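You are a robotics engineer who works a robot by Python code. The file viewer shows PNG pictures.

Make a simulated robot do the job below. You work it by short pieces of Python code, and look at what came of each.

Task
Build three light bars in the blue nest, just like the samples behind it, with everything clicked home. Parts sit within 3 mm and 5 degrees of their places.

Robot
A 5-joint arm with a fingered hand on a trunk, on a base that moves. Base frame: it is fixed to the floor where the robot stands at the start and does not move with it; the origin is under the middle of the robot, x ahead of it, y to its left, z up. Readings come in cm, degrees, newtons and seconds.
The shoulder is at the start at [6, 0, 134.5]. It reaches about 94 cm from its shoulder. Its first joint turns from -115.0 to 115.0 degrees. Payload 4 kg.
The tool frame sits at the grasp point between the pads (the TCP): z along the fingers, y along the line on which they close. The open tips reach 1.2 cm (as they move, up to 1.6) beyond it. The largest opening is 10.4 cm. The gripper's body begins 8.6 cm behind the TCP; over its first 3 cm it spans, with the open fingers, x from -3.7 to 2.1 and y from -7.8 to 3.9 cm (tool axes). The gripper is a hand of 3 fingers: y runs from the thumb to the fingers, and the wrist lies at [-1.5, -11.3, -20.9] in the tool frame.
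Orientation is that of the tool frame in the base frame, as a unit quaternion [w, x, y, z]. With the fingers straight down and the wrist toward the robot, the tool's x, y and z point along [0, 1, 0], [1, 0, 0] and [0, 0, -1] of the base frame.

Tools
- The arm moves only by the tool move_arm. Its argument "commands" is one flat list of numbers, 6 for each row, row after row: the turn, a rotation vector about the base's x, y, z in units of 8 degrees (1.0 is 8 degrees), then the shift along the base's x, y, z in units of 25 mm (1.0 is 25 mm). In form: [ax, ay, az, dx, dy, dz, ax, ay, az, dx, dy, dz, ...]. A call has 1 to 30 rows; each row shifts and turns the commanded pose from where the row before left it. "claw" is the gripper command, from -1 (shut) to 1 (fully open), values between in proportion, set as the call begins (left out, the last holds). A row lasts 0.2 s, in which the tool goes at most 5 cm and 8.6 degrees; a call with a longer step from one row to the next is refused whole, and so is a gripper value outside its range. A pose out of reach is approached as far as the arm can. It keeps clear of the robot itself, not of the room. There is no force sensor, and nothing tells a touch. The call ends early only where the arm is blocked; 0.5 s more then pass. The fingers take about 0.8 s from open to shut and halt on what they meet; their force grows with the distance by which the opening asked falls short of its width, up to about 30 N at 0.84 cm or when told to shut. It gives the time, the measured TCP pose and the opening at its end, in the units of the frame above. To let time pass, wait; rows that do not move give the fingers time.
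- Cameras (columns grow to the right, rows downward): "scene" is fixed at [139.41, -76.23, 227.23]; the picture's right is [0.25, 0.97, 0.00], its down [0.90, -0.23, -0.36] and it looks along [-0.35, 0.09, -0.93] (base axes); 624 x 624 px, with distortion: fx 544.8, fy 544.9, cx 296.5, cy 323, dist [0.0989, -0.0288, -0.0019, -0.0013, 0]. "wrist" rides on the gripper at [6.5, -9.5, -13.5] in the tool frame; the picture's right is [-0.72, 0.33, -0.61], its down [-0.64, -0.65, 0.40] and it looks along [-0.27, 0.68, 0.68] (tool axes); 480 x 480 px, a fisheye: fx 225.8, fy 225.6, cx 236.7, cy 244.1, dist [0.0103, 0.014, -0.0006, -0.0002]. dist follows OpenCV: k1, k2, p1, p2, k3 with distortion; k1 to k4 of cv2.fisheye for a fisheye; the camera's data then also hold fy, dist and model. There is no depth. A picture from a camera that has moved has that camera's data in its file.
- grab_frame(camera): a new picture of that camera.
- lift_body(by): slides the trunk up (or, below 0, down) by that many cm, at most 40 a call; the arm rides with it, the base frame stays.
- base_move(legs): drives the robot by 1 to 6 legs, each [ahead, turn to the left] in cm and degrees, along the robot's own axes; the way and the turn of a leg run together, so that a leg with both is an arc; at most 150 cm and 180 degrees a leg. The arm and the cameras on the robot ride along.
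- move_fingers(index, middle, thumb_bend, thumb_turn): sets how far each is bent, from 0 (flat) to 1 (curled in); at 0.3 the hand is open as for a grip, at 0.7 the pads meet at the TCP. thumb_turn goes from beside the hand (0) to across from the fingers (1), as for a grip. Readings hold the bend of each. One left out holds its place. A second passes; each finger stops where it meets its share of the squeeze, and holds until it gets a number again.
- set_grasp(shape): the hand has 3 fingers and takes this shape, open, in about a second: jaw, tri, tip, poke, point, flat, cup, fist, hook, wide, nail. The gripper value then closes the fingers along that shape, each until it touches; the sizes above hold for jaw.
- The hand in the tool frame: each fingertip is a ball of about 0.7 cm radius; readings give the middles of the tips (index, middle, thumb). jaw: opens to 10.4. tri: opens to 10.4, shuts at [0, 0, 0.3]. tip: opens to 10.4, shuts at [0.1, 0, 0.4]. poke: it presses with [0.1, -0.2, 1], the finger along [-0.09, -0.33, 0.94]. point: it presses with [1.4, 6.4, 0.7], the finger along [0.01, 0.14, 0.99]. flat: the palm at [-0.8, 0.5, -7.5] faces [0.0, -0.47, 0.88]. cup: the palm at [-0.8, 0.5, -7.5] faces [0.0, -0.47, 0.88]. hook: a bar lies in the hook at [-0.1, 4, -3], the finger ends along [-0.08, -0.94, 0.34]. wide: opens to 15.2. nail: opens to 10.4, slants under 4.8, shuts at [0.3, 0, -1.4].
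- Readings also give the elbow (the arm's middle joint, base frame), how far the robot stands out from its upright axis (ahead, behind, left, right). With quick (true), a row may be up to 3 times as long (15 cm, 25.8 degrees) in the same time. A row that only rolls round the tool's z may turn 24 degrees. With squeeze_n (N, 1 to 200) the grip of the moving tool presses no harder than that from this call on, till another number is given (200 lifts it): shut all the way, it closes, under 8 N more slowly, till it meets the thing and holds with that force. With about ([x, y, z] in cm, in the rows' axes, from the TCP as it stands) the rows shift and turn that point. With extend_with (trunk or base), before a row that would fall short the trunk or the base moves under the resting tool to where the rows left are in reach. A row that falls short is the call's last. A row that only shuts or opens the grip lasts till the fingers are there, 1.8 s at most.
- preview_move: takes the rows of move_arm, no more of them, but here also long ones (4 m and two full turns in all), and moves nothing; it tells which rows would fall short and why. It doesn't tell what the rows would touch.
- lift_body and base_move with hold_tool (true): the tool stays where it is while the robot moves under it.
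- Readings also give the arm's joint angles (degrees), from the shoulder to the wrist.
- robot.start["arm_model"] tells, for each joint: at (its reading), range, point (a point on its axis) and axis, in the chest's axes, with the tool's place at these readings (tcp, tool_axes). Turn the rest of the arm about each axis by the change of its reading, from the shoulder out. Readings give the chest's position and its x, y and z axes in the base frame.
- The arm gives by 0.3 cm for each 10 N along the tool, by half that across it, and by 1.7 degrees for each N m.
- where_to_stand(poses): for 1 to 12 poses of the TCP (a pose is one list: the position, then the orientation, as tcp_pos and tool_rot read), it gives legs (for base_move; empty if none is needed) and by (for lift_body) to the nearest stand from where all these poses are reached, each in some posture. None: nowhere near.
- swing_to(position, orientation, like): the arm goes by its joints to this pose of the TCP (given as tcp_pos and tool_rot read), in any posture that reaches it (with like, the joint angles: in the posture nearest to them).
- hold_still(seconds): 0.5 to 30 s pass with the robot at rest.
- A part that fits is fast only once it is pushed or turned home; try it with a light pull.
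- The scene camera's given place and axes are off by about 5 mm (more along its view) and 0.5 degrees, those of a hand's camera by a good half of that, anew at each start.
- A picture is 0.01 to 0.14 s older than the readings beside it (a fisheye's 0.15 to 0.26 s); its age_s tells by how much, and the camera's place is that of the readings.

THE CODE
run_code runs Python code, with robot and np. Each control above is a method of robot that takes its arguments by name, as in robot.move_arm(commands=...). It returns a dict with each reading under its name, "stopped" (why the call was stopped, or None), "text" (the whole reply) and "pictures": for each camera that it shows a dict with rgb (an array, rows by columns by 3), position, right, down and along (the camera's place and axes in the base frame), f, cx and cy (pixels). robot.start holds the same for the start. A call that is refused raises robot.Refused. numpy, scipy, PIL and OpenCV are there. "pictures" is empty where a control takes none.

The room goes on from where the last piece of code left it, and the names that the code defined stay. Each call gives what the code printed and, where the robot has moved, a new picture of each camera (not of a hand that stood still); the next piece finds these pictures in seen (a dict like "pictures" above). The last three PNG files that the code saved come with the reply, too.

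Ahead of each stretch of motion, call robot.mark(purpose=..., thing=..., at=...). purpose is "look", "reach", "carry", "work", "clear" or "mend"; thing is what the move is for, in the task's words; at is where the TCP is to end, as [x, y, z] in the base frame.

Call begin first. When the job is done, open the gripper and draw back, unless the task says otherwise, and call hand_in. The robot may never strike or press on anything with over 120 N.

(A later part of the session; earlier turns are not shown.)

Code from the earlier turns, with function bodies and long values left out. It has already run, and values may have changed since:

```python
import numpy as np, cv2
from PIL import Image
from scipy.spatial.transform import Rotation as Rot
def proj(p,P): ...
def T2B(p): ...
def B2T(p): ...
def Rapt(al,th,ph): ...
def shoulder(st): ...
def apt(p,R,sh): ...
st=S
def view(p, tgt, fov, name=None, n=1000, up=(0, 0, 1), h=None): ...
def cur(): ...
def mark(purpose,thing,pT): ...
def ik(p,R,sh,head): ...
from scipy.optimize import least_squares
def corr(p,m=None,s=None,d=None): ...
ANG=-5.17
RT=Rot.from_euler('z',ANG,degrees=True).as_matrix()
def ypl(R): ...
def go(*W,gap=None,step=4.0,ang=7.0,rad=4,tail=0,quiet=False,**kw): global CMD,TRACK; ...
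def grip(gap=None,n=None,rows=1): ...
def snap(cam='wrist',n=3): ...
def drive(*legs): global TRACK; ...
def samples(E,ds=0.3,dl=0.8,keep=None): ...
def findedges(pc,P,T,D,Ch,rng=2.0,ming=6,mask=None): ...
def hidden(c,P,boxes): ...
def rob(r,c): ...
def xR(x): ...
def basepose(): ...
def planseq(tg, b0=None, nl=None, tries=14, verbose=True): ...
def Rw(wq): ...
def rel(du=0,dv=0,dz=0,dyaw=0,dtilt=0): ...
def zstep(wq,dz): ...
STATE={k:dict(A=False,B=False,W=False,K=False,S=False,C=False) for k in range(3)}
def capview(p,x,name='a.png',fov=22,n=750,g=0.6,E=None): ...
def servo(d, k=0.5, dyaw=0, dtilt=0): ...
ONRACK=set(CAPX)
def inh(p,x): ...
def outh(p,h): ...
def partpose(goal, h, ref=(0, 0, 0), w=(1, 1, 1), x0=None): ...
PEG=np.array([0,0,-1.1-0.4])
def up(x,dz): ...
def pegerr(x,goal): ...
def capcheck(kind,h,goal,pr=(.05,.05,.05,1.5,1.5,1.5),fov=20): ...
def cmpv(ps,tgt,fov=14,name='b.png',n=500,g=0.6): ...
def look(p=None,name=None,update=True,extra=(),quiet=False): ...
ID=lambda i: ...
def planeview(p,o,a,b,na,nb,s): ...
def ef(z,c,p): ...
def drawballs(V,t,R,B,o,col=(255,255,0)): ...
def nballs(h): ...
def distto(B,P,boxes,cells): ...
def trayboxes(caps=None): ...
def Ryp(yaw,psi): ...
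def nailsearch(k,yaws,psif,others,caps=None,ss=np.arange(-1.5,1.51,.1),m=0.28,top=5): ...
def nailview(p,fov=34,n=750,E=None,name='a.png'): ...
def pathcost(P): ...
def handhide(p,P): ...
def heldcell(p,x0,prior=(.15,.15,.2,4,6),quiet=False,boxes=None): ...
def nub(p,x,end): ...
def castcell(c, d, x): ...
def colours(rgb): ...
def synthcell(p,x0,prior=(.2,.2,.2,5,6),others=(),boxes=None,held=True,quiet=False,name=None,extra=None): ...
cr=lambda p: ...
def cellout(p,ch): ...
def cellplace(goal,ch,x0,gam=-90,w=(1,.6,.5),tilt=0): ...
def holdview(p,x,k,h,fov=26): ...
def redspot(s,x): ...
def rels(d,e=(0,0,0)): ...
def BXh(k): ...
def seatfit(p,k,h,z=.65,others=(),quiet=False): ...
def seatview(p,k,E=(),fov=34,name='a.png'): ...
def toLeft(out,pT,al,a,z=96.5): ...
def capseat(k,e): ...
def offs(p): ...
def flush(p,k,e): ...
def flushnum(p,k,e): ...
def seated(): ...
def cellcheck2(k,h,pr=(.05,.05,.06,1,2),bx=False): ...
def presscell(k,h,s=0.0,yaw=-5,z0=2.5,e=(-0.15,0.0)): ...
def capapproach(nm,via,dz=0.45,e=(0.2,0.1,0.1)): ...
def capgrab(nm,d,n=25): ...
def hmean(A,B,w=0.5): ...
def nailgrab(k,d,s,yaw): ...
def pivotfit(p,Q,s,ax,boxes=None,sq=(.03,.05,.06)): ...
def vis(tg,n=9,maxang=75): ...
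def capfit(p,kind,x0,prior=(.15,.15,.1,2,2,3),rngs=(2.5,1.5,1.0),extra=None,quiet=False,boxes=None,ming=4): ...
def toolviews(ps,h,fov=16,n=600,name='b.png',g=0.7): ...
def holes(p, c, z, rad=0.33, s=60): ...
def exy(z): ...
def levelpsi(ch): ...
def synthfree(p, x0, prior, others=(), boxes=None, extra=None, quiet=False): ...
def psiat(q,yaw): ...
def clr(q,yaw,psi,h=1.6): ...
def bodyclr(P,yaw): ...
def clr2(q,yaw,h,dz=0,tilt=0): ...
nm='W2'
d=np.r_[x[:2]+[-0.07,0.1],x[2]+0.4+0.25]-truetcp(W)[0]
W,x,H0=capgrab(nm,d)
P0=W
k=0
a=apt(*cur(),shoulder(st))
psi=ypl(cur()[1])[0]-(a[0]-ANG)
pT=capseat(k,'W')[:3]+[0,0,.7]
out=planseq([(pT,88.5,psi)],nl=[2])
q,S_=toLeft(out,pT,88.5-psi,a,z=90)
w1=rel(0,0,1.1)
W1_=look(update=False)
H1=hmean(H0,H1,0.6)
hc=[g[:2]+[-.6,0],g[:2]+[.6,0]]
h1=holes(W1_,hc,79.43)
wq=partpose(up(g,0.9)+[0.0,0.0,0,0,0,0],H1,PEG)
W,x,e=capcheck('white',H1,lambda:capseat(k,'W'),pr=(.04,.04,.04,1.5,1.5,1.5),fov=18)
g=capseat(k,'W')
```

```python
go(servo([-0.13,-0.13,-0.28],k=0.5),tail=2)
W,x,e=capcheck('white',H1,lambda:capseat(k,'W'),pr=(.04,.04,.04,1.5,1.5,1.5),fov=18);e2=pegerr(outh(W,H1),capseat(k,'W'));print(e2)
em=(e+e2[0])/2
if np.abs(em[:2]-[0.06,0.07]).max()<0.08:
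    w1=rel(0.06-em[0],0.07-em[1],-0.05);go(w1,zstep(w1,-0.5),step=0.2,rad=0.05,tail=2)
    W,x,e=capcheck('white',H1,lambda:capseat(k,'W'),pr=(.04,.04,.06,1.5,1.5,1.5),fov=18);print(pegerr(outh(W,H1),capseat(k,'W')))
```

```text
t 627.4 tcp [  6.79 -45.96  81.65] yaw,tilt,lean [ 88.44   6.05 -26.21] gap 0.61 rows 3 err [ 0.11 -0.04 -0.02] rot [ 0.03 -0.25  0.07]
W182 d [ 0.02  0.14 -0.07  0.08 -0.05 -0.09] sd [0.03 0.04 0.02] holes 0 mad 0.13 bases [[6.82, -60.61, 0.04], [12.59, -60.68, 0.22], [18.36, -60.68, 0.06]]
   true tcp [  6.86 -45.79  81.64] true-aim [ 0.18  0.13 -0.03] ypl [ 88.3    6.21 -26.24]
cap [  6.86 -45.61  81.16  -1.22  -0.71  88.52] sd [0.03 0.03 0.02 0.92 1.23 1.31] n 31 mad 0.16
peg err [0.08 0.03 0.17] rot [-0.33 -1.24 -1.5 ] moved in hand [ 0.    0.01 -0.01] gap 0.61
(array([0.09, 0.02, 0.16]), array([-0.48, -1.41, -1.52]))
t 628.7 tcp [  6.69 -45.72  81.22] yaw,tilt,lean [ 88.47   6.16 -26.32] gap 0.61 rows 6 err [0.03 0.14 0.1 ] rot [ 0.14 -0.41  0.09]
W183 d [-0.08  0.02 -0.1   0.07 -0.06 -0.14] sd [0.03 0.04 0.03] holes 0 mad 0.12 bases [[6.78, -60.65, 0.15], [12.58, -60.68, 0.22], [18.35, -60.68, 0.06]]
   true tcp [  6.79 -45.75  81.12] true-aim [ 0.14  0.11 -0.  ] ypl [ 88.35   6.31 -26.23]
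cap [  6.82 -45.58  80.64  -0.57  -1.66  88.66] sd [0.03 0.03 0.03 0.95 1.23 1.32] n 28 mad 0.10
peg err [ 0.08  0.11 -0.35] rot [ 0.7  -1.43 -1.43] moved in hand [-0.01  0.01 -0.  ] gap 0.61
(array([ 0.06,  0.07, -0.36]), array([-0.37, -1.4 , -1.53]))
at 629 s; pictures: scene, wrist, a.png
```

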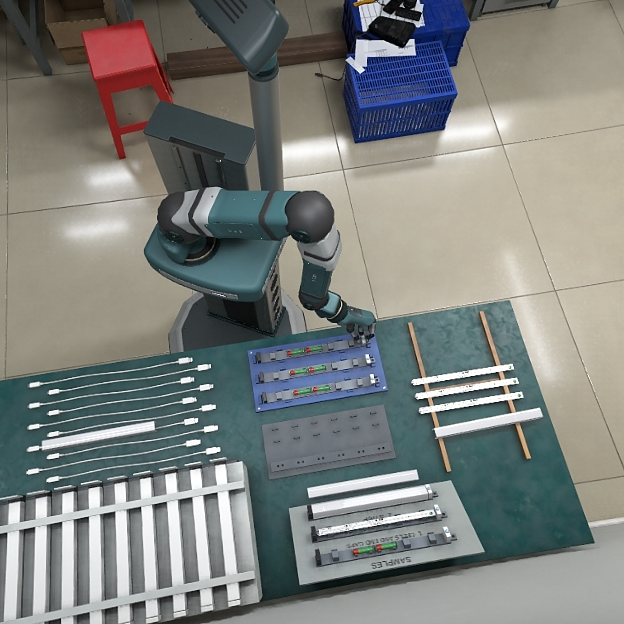

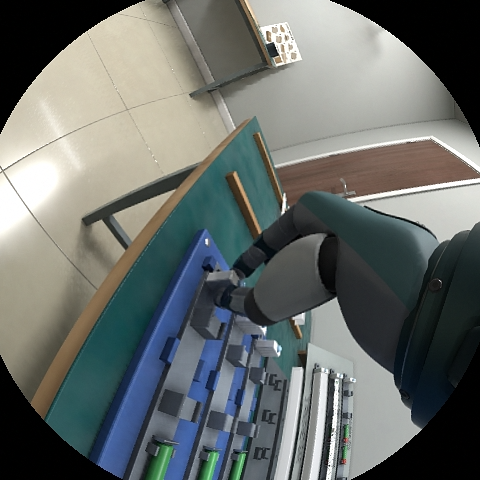

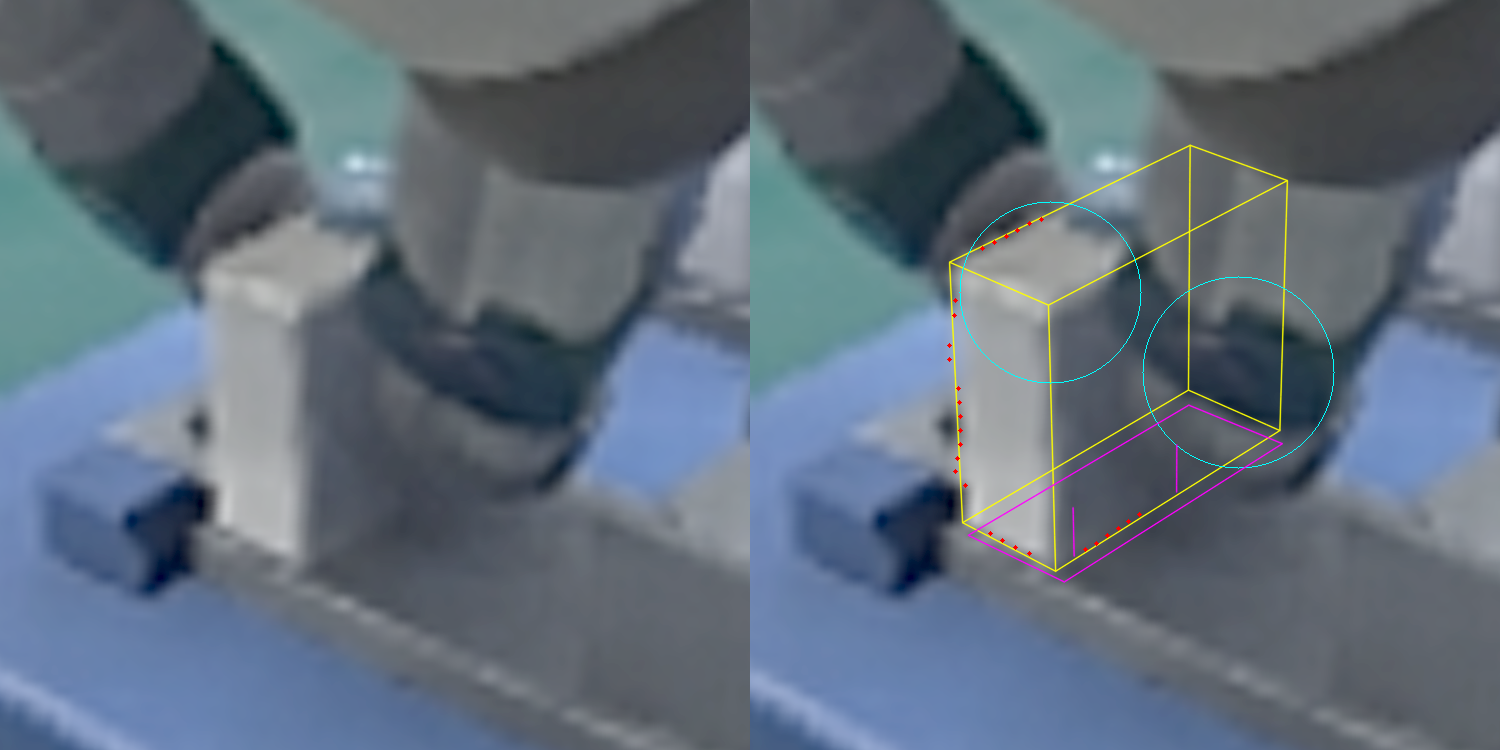

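```python
mark('work','white end cap',capseat(k,'W')[:3]+[0,0,.3])
go(rel(0,0,-1.4),step=0.4,tail=1)
Wp,x,e=capcheck('white',H1,lambda:capseat(k,'W'),pr=(.08,.06,.2,1.5,1.5,1.5),fov=18)
go(rel(0,0,1.62),step=0.6,tail=2)
W=look(update=False);x=capfit(W,'white',outh(W,inh(Wp,x)),prior=(.08,.06,.2,1.5,1.5,1.5));print(pegerr(x,capseat(k,'W')))
cmpv([Wp,W],capseat(k,'W')[:3]+[-.5,-.5,-.8],fov=22,n=850)
```

```text
t 630.1 tcp [  6.53 -45.91  80.69] yaw,tilt,lean [ 88.5    6.76 -26.42] gap 0.62 rows 6 err [-0.12 -0.05  0.97] rot [ 0.73 -0.55  0.09]
W184 d [ 0.04  0.02  0.09  0.18 -0.11 -0.19] sd [0.03 0.04 0.02] holes 0 mad 0.12 bases [[6.78, -60.65, 0.18], [12.59, -60.68, 0.2], [18.34, -60.68, 0.08]]
   true tcp [  6.7  -45.82  80.7 ] true-aim [0.05 0.04 0.97] ypl [ 88.37   6.88 -26.49]
cap [  6.76 -45.66  80.36  -0.6   -1.31  88.62] sd [0.05 0.05 0.05 0.93 1.49 1.47] n 15 mad 0.14
peg err [ 0.04  0.02 -0.63] rot [ 0.46 -1.22 -1.51] moved in hand [-0.11  0.   -0.12] gap 0.62
t 631.5 tcp [  6.68 -45.89  81.43] yaw,tilt,lean [ 88.6    6.24 -26.1 ] gap 0.59 rows 6 err [ 0.03 -0.03  0.08] rot [ 0.23 -0.11  0.24]
W185 d [ 0.13  0.14 -0.09  0.02 -0.07  0.11] sd [0.03 0.04 0.03] holes 0 mad 0.13 bases [[6.77, -60.59, 0.01], [12.61, -60.68, 0.25], [18.34, -60.68, 0.1]]
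   true tcp [  6.85 -45.75  81.34] true-aim [ 0.2   0.11 -0.01] ypl [ 88.6    6.11 -26.2 ]
cap [  6.9  -45.56  81.05  -0.23  -0.99  88.45] sd [0.05 0.05 0.04 0.94 1.39 1.41] n 24 mad 0.14
(array([0.17, 0.12, 0.06]), array([ 0.48, -0.78, -1.69]))
at 632 s; pictures: scene, wrist, a.png, b.png
```

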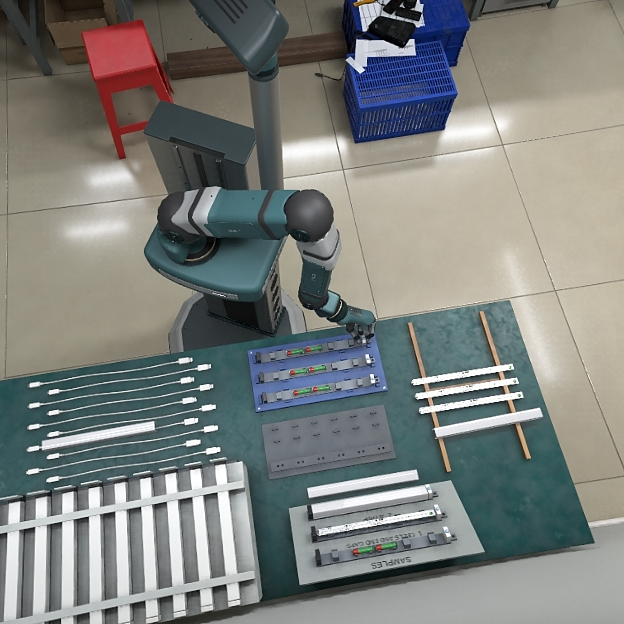

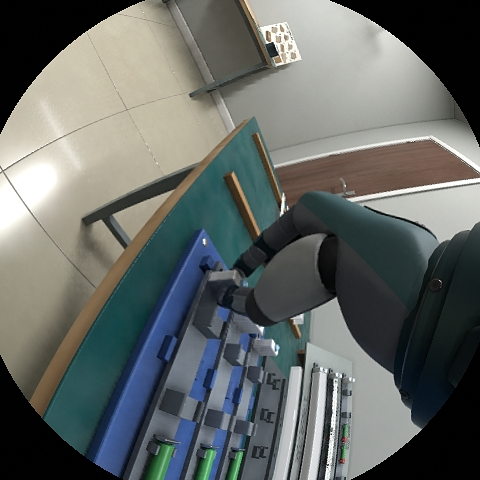

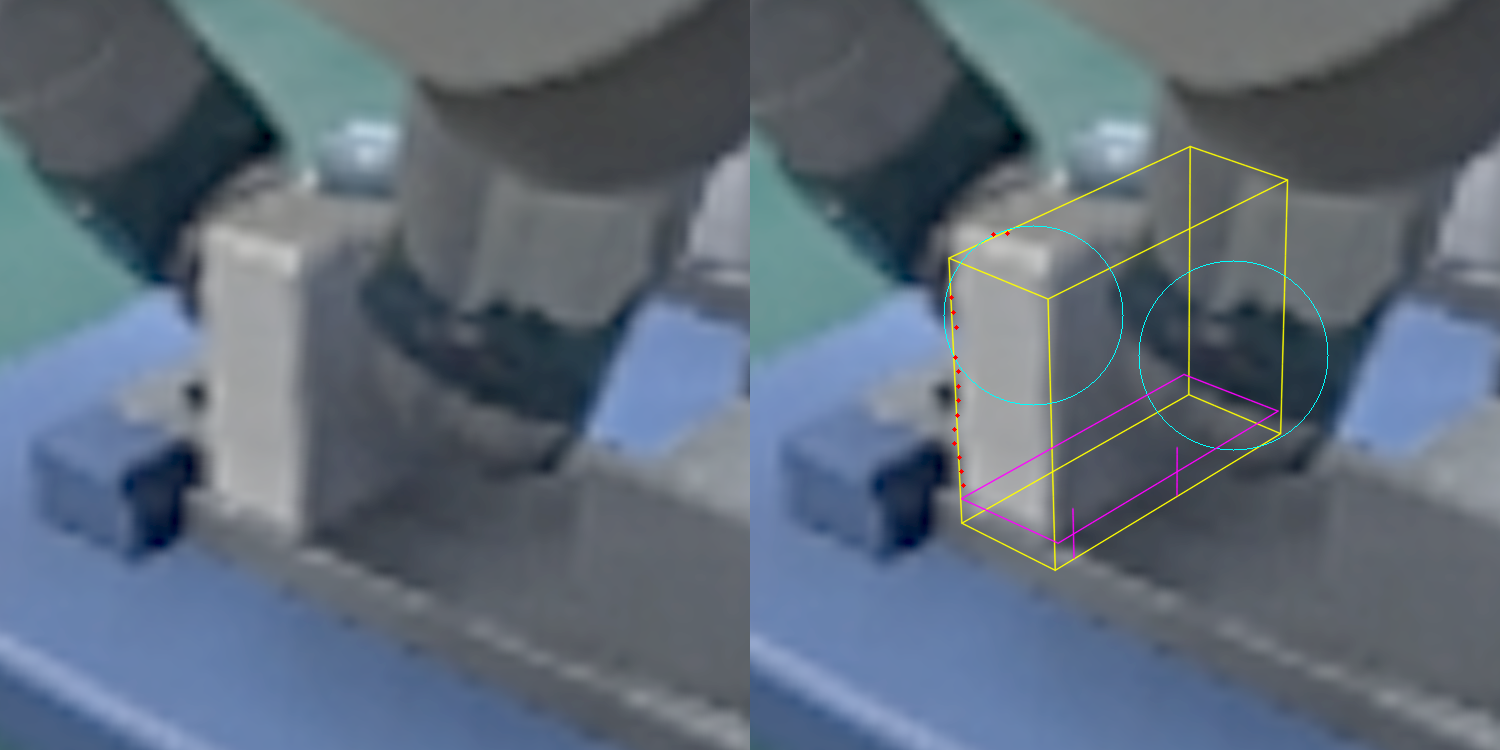

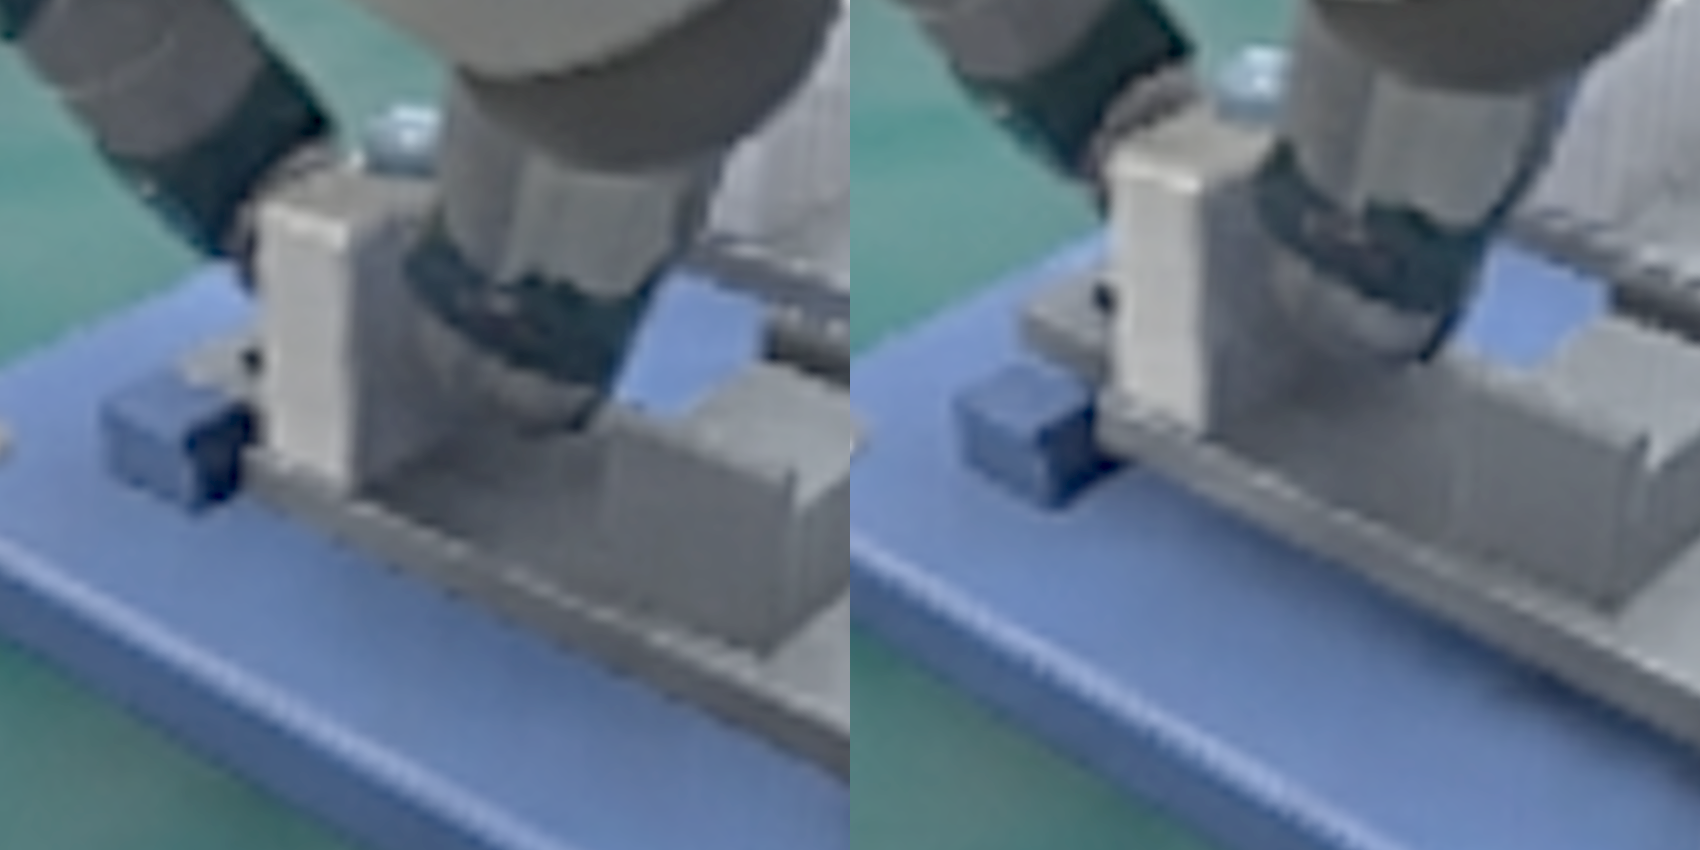

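```python
mark('clear','white end cap',capseat(k,'W')[:3]+[0,0,6])
go(rel(-0.05,0,-0.62),tail=1,quiet=True)
grip(1.9,n=30)
go(rel(0,0,6.5),step=2.5,tail=2)
W=look();x=capfit(W,'white',capseat(k,'W'),prior=(.1,.1,.15,2,2,3));print(pegerr(x,capseat(k,'W')));capview(W,x,fov=30)
for tg in ([20.7,-20.6,79.2],[20.7,-34,79.2],[20.7,-7,79.2],[28.7,-20.6,79.2],[28.7,-34,79.2]):
    print(tg,[(o[1],round(float(o[0]),1),o[2]) for o in vis(np.array(tg),10,62)])
```

```text
t 633.6 tcp [  6.73 -45.82  80.91] [ 88.58   6.13 -26.21] gap 1.96 bend [0.62, 0.94, 0.63, 1.0] tips [[-0.01, 1.73, 0.4], [-0.72, -0.36, -4.92], [-0.13, -1.57, 0.34]]
t 635.0 tcp [  6.69 -45.97  87.14] yaw,tilt,lean [ 88.58   6.13 -26.21] gap 2.13 rows 6 err [ 0.08 -0.11 -0.09] rot [ 0.11 -0.33  0.2 ]
W186 d [-0.01  0.06  0.02  0.12 -0.13 -0.09] sd [0.02 0.03 0.03] holes 1 mad 0.09 bases [[6.81, -60.61, 0.11], [12.61, -60.59, 0.25], [18.37, -60.68, 0.02]]
   true tcp [  6.67 -45.86  87.16] true-aim [ 0.07  0.   -0.06] ypl [ 88.46   6.21 -26.19]
cap [  6.79 -45.59  80.68   1.53  -1.96  92.35] sd [0.05 0.04 0.06 0.96 1.05 0.72] n 54 mad 0.14
(array([ 0.03,  0.12, -0.3 ]), array([ 2.21, -0.27,  2.24]))
[20.7, -20.6, 79.2] [('W177', 20.4, 50), ('W151', 22.4, 53), ('W19', 22.7, 4), ('W14', 26.1, 6), ('W15', 26.6, 1), ('W20', 27.1, 2), ('W7', 29.1, 15), ('W6', 29.3, 13), ('W5', 29.9, 12), ('W8', 30.4, 7)]
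[20.7, -34, 79.2] [('W134', 23.4, 42), ('W163', 23.5, 58), ('W135', 23.5, 42), ('W164', 23.5, 58), ('W168', 23.7, 54), ('W167', 23.7, 54), ('W133', 24.1, 42), ('W165', 24.3, 56), ('W166', 24.4, 56), ('W162', 24.6, 56)]
[20.7, -7, 79.2] [('W19', 22.1, 32), ('W177', 24.8, 48), ('W14', 25.8, 31), ('W15', 26.4, 29), ('W20', 26.9, 30), ('W7', 29.0, 32), ('W6', 29.2, 31), ('W5', 29.7, 30), ('W8', 30.3, 29), ('W151', 30.3, 54)]
[28.7, -20.6, 79.2] [('W19', 28.5, 10), ('W14', 32.5, 15), ('W15', 32.7, 11), ('W20', 33.3, 12), ('W7', 36.1, 22), ('W6', 36.3, 20), ('W163', 36.6, 54), ('W164', 36.7, 54), ('W5', 36.7, 19), ('W8', 36.9, 15)]
[28.7, -34, 79.2] [('W179', 10.4, 60), ('W178', 11.9, 60), ('W134', 24.4, 25), ('W135', 24.4, 25), ('W163', 24.8, 43), ('W164', 24.8, 43), ('W133', 24.9, 24), ('W168', 25.1, 38), ('W167', 25.1, 38), ('W165', 25.6, 40)]
at 635 s; pictures: scene, wrist, a.png
```

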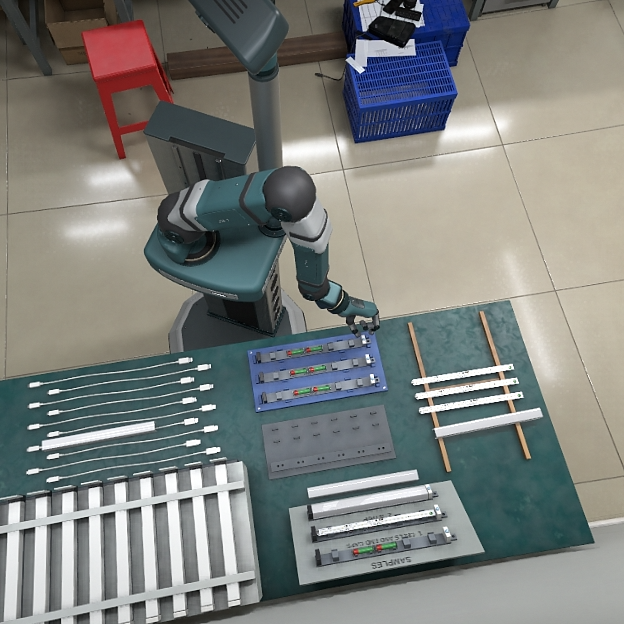

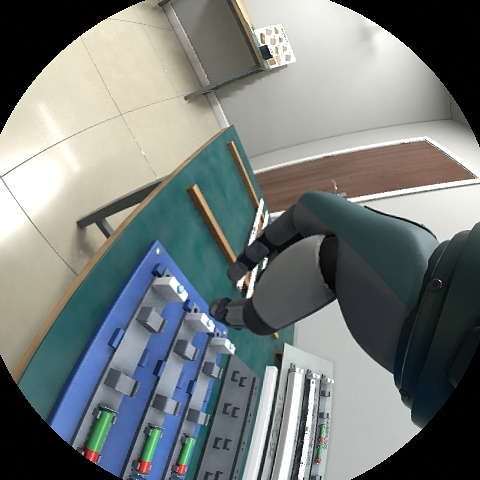

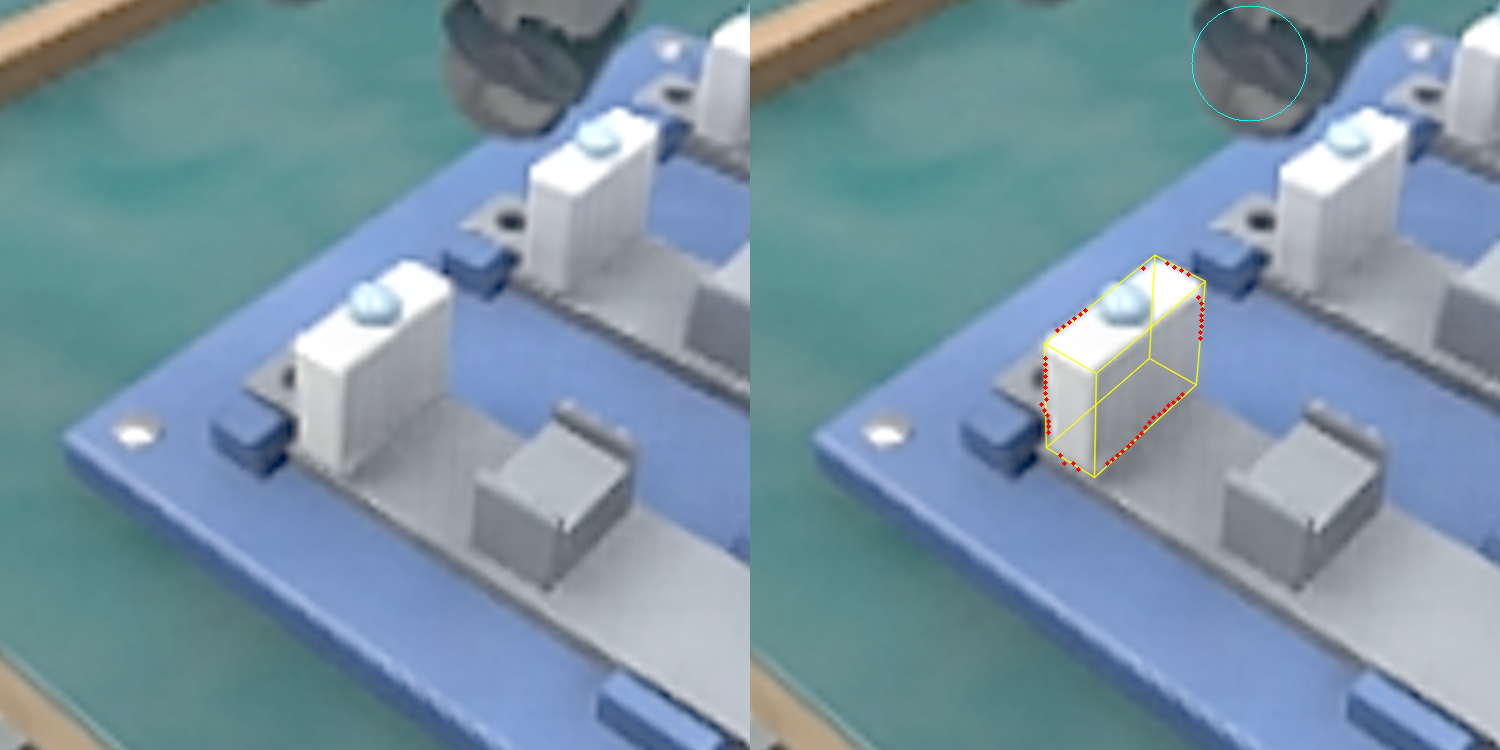

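```python
def pv(p,u0,u1,v0,v1,z,s,g=1.0):
    # plan view: v to the left... columns run with +v, rows with +u
    im=planeview(p,[u0,v0,z],[0,1,0],[1,0,0],v1-v0,u1-u0,s);im=((im/255.)**g*255).astype(np.uint8)
    for v in range(int(np.ceil(v0)),int(v1)+1):
        x=int((v-v0)*s);cv2.line(im,(x,0),(x,6),(255,255,0),1)
        if v%2==0: cv2.putText(im,str(v),(x-12,18),0,0.4,(255,255,0),1)
    for u in range(int(np.ceil(u0)),int(u1)+1):
        y=int((u-u0)*s);cv2.line(im,(0,y),(6,y),(255,255,0),1);cv2.putText(im,str(u),(8,y+4),0,0.4,(255,255,0),1)
    cv2.putText(im,p['id'],(im.shape[1]-60,im.shape[0]-8),0,0.6,(255,0,255),2);return im
ims=[pv(ID(i),18.5,31,-37,-4,79.25,45,1.3) for i in ('W177','W151','W19')]
Image.fromarray(np.vstack(ims)).save('a.png')
ims=[pv(ID(i),18.5,31,-37,-4,79.25,45,1.3) for i in ('W162','W169','W120')]
Image.fromarray(np.vstack(ims)).save('b.png')
for i in ('W177','W151','W19','W162','W169','W120'): print(i,B2T(corr(ID(i))['position']))
```

```text
W177 [ 21.15 -21.17  99.55]
W151 [ 18.11 -29.15  99.73]
W19 [  6.07 -12.78  94.71]
W162 [ 20.53 -54.75  92.33]
W169 [ 16.41 -59.27 104.13]
W120 [ 21.02 -54.04  98.34]
at 635 s; pictures: a.png, b.png
```

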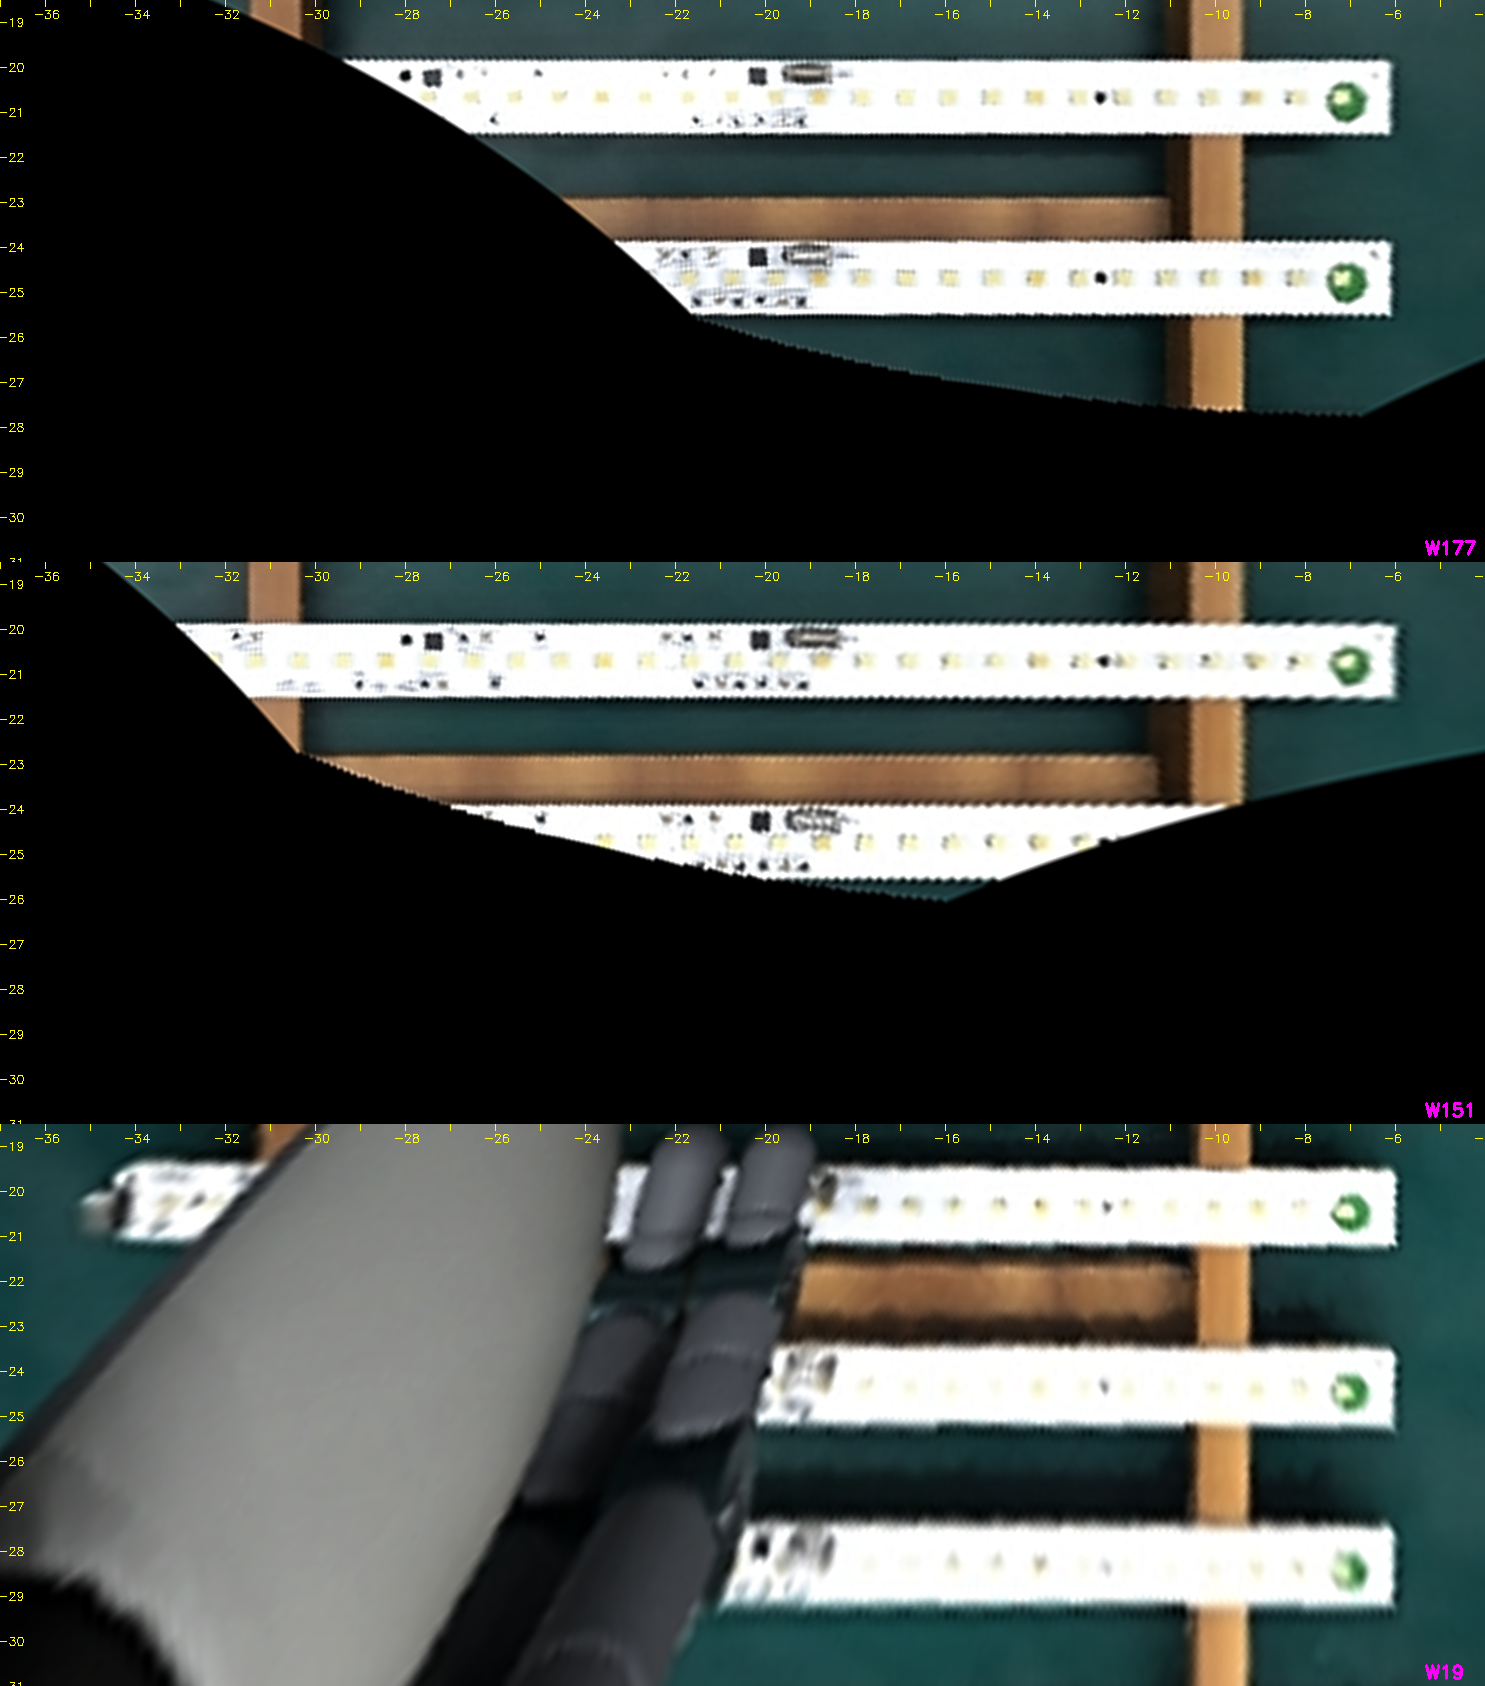

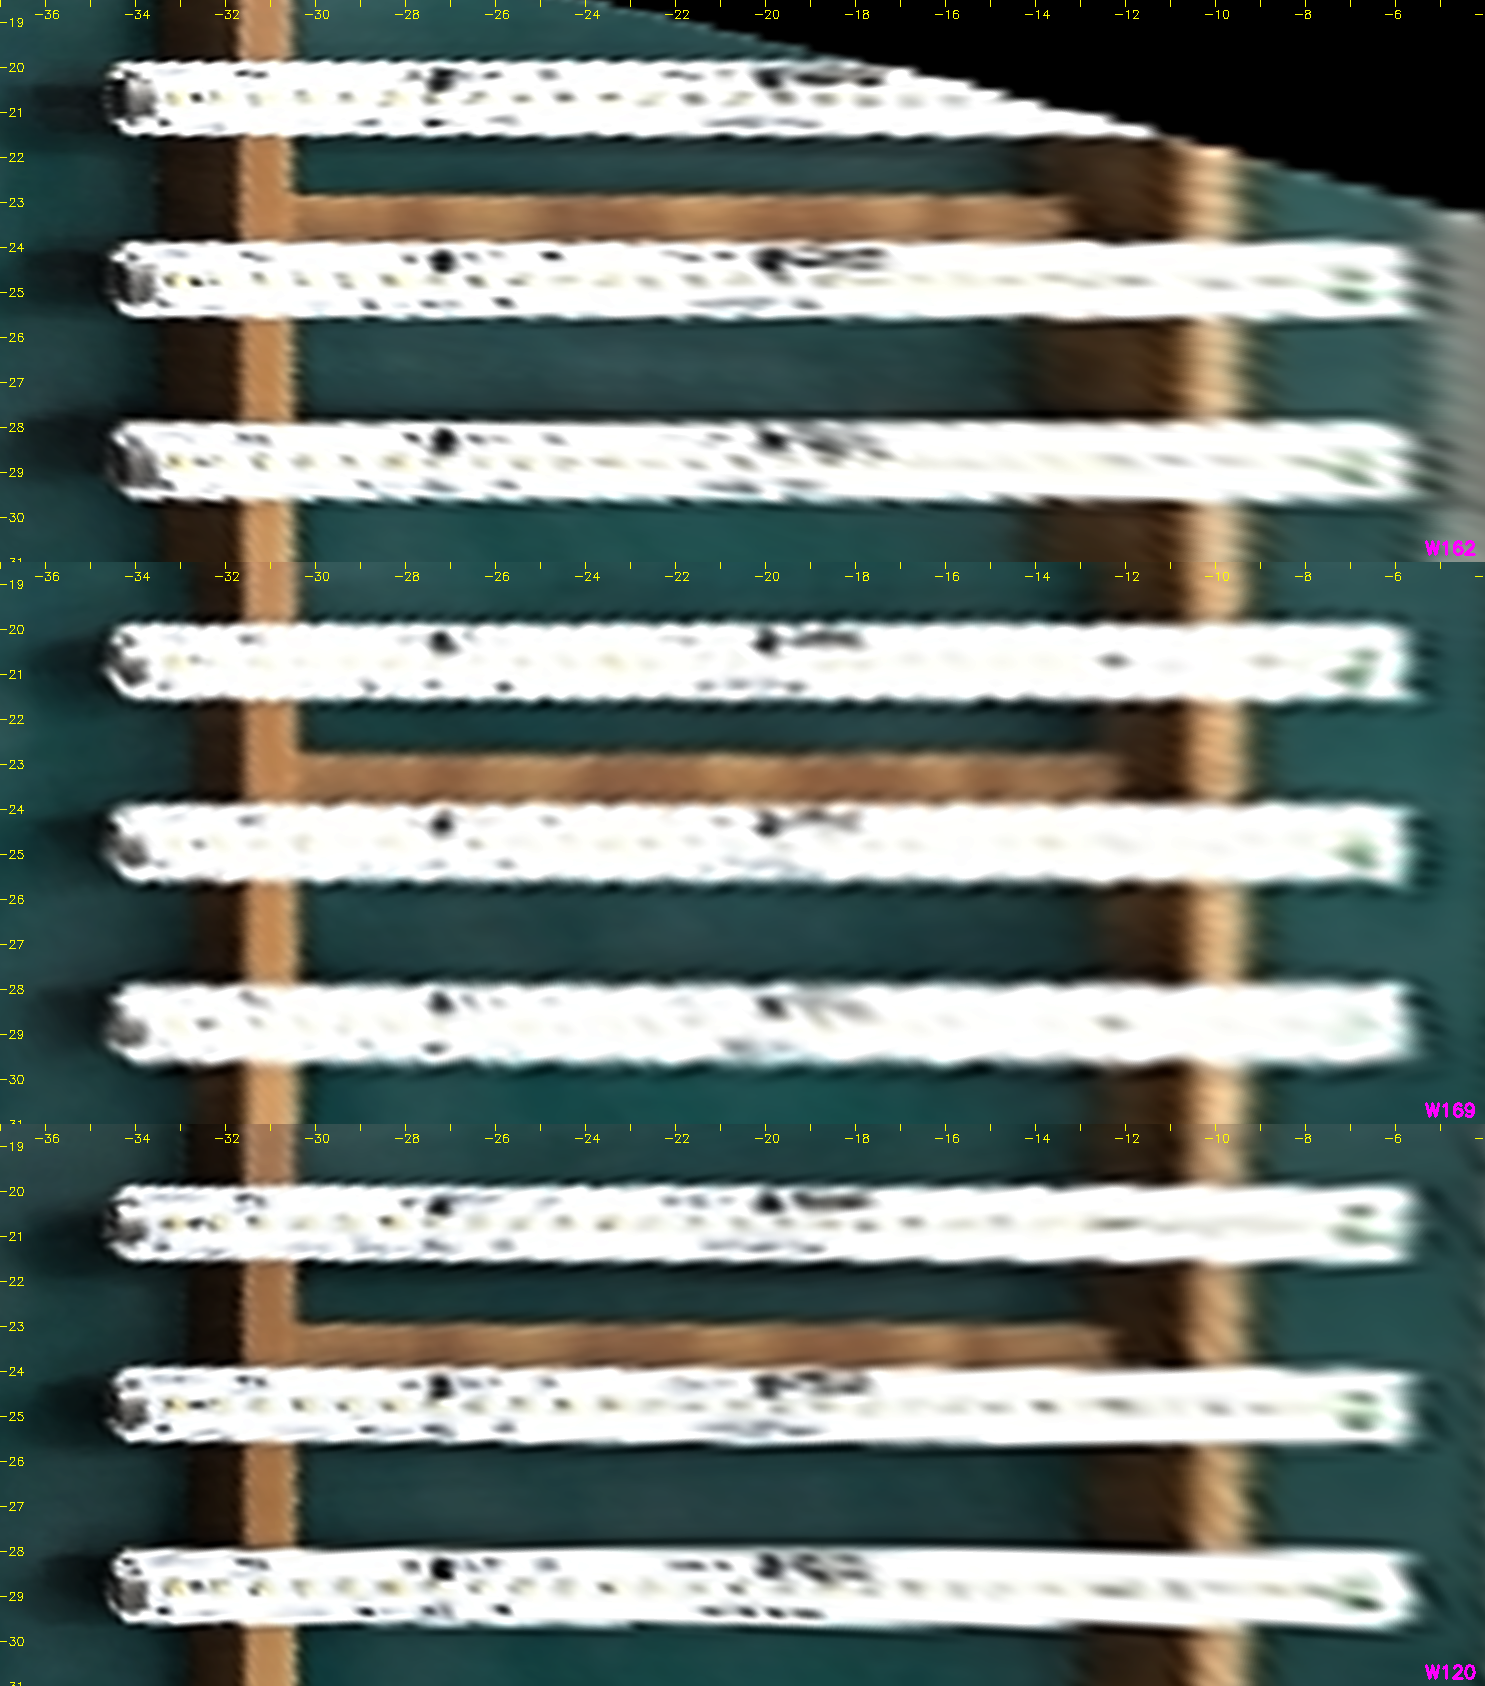

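```python
LUM=np.array([1,1,1])/3
def prism(x,prof,L,c):
    # silhouette edges of a convex prism (profile in u,z; length 2L along v) at pose x, seen from c
    R=xR(x);cl=R.T@(c-x[:3]);prof=np.array(prof,float);n=len(prof);ce=prof.mean(0);E=[]
    N=[];F=[]
    for i in range(n):
        a,b=prof[i],prof[(i+1)%n];t=b-a;m=np.array([t[1],-t[0]]);m*=np.sign(m@(a-ce))/np.linalg.norm(m);N.append(m);F.append(m@(cl[[0,2]]-a)>0)
    V=lambda p,y:x[:3]+R@[p[0],y,p[1]]
    for i in range(n):
        if F[i]!=F[i-1]:
            m=N[i]+N[i-1];E.append((V(prof[i],-L),V(prof[i],L),R@[m[0],0,m[1]],LUM,True,'long'))
        for s in(-1,1):
            if F[i]!=(s*cl[1]>L): E.append((V(prof[i],s*L),V(prof[(i+1)%n],s*L),R@[N[i][0],s,N[i][1]],LUM,True,'end%+d'%s))
    return E
def rect(w,t): return [(-w,-t),(w,-t),(w,t),(-w,t)]
FULL=np.ones((480,480),bool)
def infov(pc,P,lim=62):
    d=P-B2T(pc['position']);return (d@(RT.T@pc['along']))/np.linalg.norm(d,axis=1)>np.cos(np.radians(lim))
def fitE(pics,ef,x0,prior,rngs=(3,2,1.2),ming=12,ds=0.25,dl=0.7,bloom=0.3,boxes=None,quiet=False,sb=0.15,extra=None,keepf=None):
    x=np.r_[x0,[bloom]*len(pics)].astype(float);x00=x.copy();pr=np.r_[prior,[sb]*len(pics)];m=len(x0);pcs=[corr(p) for p in pics];cs=[B2T(q['position']) for q in pcs]
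    for rng in rngs:
        O=[]
        for p,pc,c in zip(pics,pcs,cs):
            E=ef(x[:m],c);P,T,D,Ch,K=samples(E,ds,dl);q,n,ok=findedges(pc,P,T,D,Ch,rng,ming,FULL)
            if p['model']=='fisheye': ok&=infov(pc,P)&~handhide(p,P)
            if boxes is not None: ok&=~hidden(c,P,boxes)
            if keepf is not None: ok&=keepf(p,P)
            O.append((q,n,ok,K,x[:m].copy()));p['pts']=q[ok]
        def res(z):
            r=[]
            for j,(pc,c,(q,n,ok,K,xo)) in enumerate(zip(pcs,cs,O)):
                E=ef(z[:m],c)
                if len(E)!=len(K): E=ef(xo,c)
                P=samples(E,keep=K)[0];r.append(rob((((proj(pc,T2B(P))-q)*n).sum(1)+z[m+j])[ok],0.4*rng)/0.4)
            return np.concatenate(r+[(z-x00)/pr]+([extra(z[:m])] if extra else []))
        s=least_squares(res,x);x=s.x
    sd=np.sqrt(np.diag(np.linalg.pinv(s.jac.T@s.jac)));fitE.sd=sd[:m];fitE.bloom=x[m:]
    if not quiet: print('fit',x[:m],'\n sd',sd[:m],'bloom',x[m:],'n',[int(o[2].sum()) for o in O],'mad %.2f'%(np.median(abs(s.fun))*.4))
    return x[:m]
def ef3(z,c):
    E=[]
    for j in range(3): E+=prism(np.r_[z[j],z[3+j],z[9],0,0,z[6+j]],rect(z[10],0.08),z[11],c)
    return E
z0=[20.67,24.7,28.7,-20.3,-20.3,-20.3,0,0,0,79.0,0.8,14.2]
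for ids in (['W177','W151','W19','W14','W162','W169','W120','W133','W123','W154','W138'],['W177','W151','W162','W169','W120','W133','W123','W154','W138'],['W177','W19','W14','W20','W15']):
    z=fitE([ID(i) for i in ids],ef3,z0,[.3]*6+[1]*3+[.3,.1,.3])
```

```text
fit [ 20.69  24.72  28.76 -20.21 -20.2  -20.17   0.01   0.05   0.05  79.2    0.77  14.05] 
 sd [0.   0.   0.01 0.01 0.01 0.02 0.02 0.02 0.03 0.01 0.01 0.01] bloom [0.41 0.33 0.34 0.01 0.32 0.31 0.32 0.25 0.24 0.2  0.62] n [116, 101, 28, 162, 217, 280, 281, 277, 280, 278, 25] mad 0.18
fit [ 20.69  24.71  28.75 -20.21 -20.23 -20.13   0.     0.04   0.04  79.22   0.78  14.09] 
 sd [0.   0.   0.01 0.02 0.02 0.02 0.02 0.02 0.03 0.01 0.01 0.01] bloom [0.28 0.23 0.24 0.26 0.25 0.19 0.2  0.17 0.64] n [117, 101, 215, 282, 282, 277, 280, 279, 27] mad 0.17
fit [ 20.65  24.73  28.86 -20.17 -20.16 -20.18  -0.01   0.02   0.3   78.98   0.76  14.14] 
 sd [0.   0.01 0.02 0.02 0.02 0.03 0.04 0.06 0.12 0.01 0.01 0.02] bloom [ 0.58  0.33 -0.28  0.16  0.35] n [119, 139, 97, 160, 26] mad 0.27
at 635 s; pictures: none, as the robot has not moved
```

```python
for tg in ([54,-43,83],[54,-57,83],[54,-71,83]):
    print(tg,[(o[1],round(float(o[0]),1),o[2],o[3].tolist()) for o in vis(np.array(tg),8,62)])
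V=view(corr(ID('W178')),np.array([54,-48,83.]),62,n=1400,h=700);V2=view(corr(ID('W138')),np.array([54,-56,83.]),80,n=1400,h=700)
Image.fromarray(np.vstack([V['rgb'],V2['rgb']])).save('a.png')
S=snap('scene',16);V=view(corr(S),np.array([54,-57,83.]),15,n=1600,h=900,up=(-1,0,0));Image.fromarray(V['rgb']).save('b.png')
```

```text
[54, -43, 83] [('W153', 28.1, 32, [26.7, -40.7, 89.2]), ('W122', 28.3, 43, [26.6, -46.4, 89.1]), ('W152', 28.5, 32, [26.5, -40.9, 90.1]), ('W121', 28.6, 41, [26.6, -46.2, 90.6]), ('W179', 29.1, 24, [26.6, -35.5, 89.3]), ('W51', 29.1, 53, [26.8, -51.5, 88.8]), ('W49', 29.1, 52, [27.1, -51.4, 90.1]), ('W50', 29.3, 52, [26.6, -51.3, 88.9])]
[54, -57, 83] [('W80', 27.9, 37, [26.8, -56.8, 89.1]), ('W79', 27.9, 37, [26.8, -56.8, 89.1]), ('W81', 28.0, 37, [26.6, -56.8, 88.9]), ('W82', 28.0, 37, [26.6, -56.8, 88.9]), ('W51', 28.4, 28, [26.8, -51.5, 88.8]), ('W78', 28.4, 36, [26.5, -56.7, 90.2]), ('W49', 28.4, 26, [27.1, -51.4, 90.1]), ('W50', 28.6, 27, [26.6, -51.3, 88.9])]
[54, -71, 83] [('W101', 29.3, 23, [26.6, -62.7, 89.3]), ('W100', 29.6, 21, [26.6, -62.8, 90.5]), ('W80', 31.3, 16, [26.8, -56.8, 89.1]), ('W79', 31.3, 16, [26.8, -56.8, 89.1]), ('W81', 31.4, 16, [26.6, -56.8, 88.9]), ('W82', 31.4, 17, [26.6, -56.8, 88.9]), ('W78', 31.8, 15, [26.5, -56.7, 90.2]), ('W51', 34.0, 15, [26.8, -51.5, 88.8])]
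at 635 s; pictures: a.png, b.png
```

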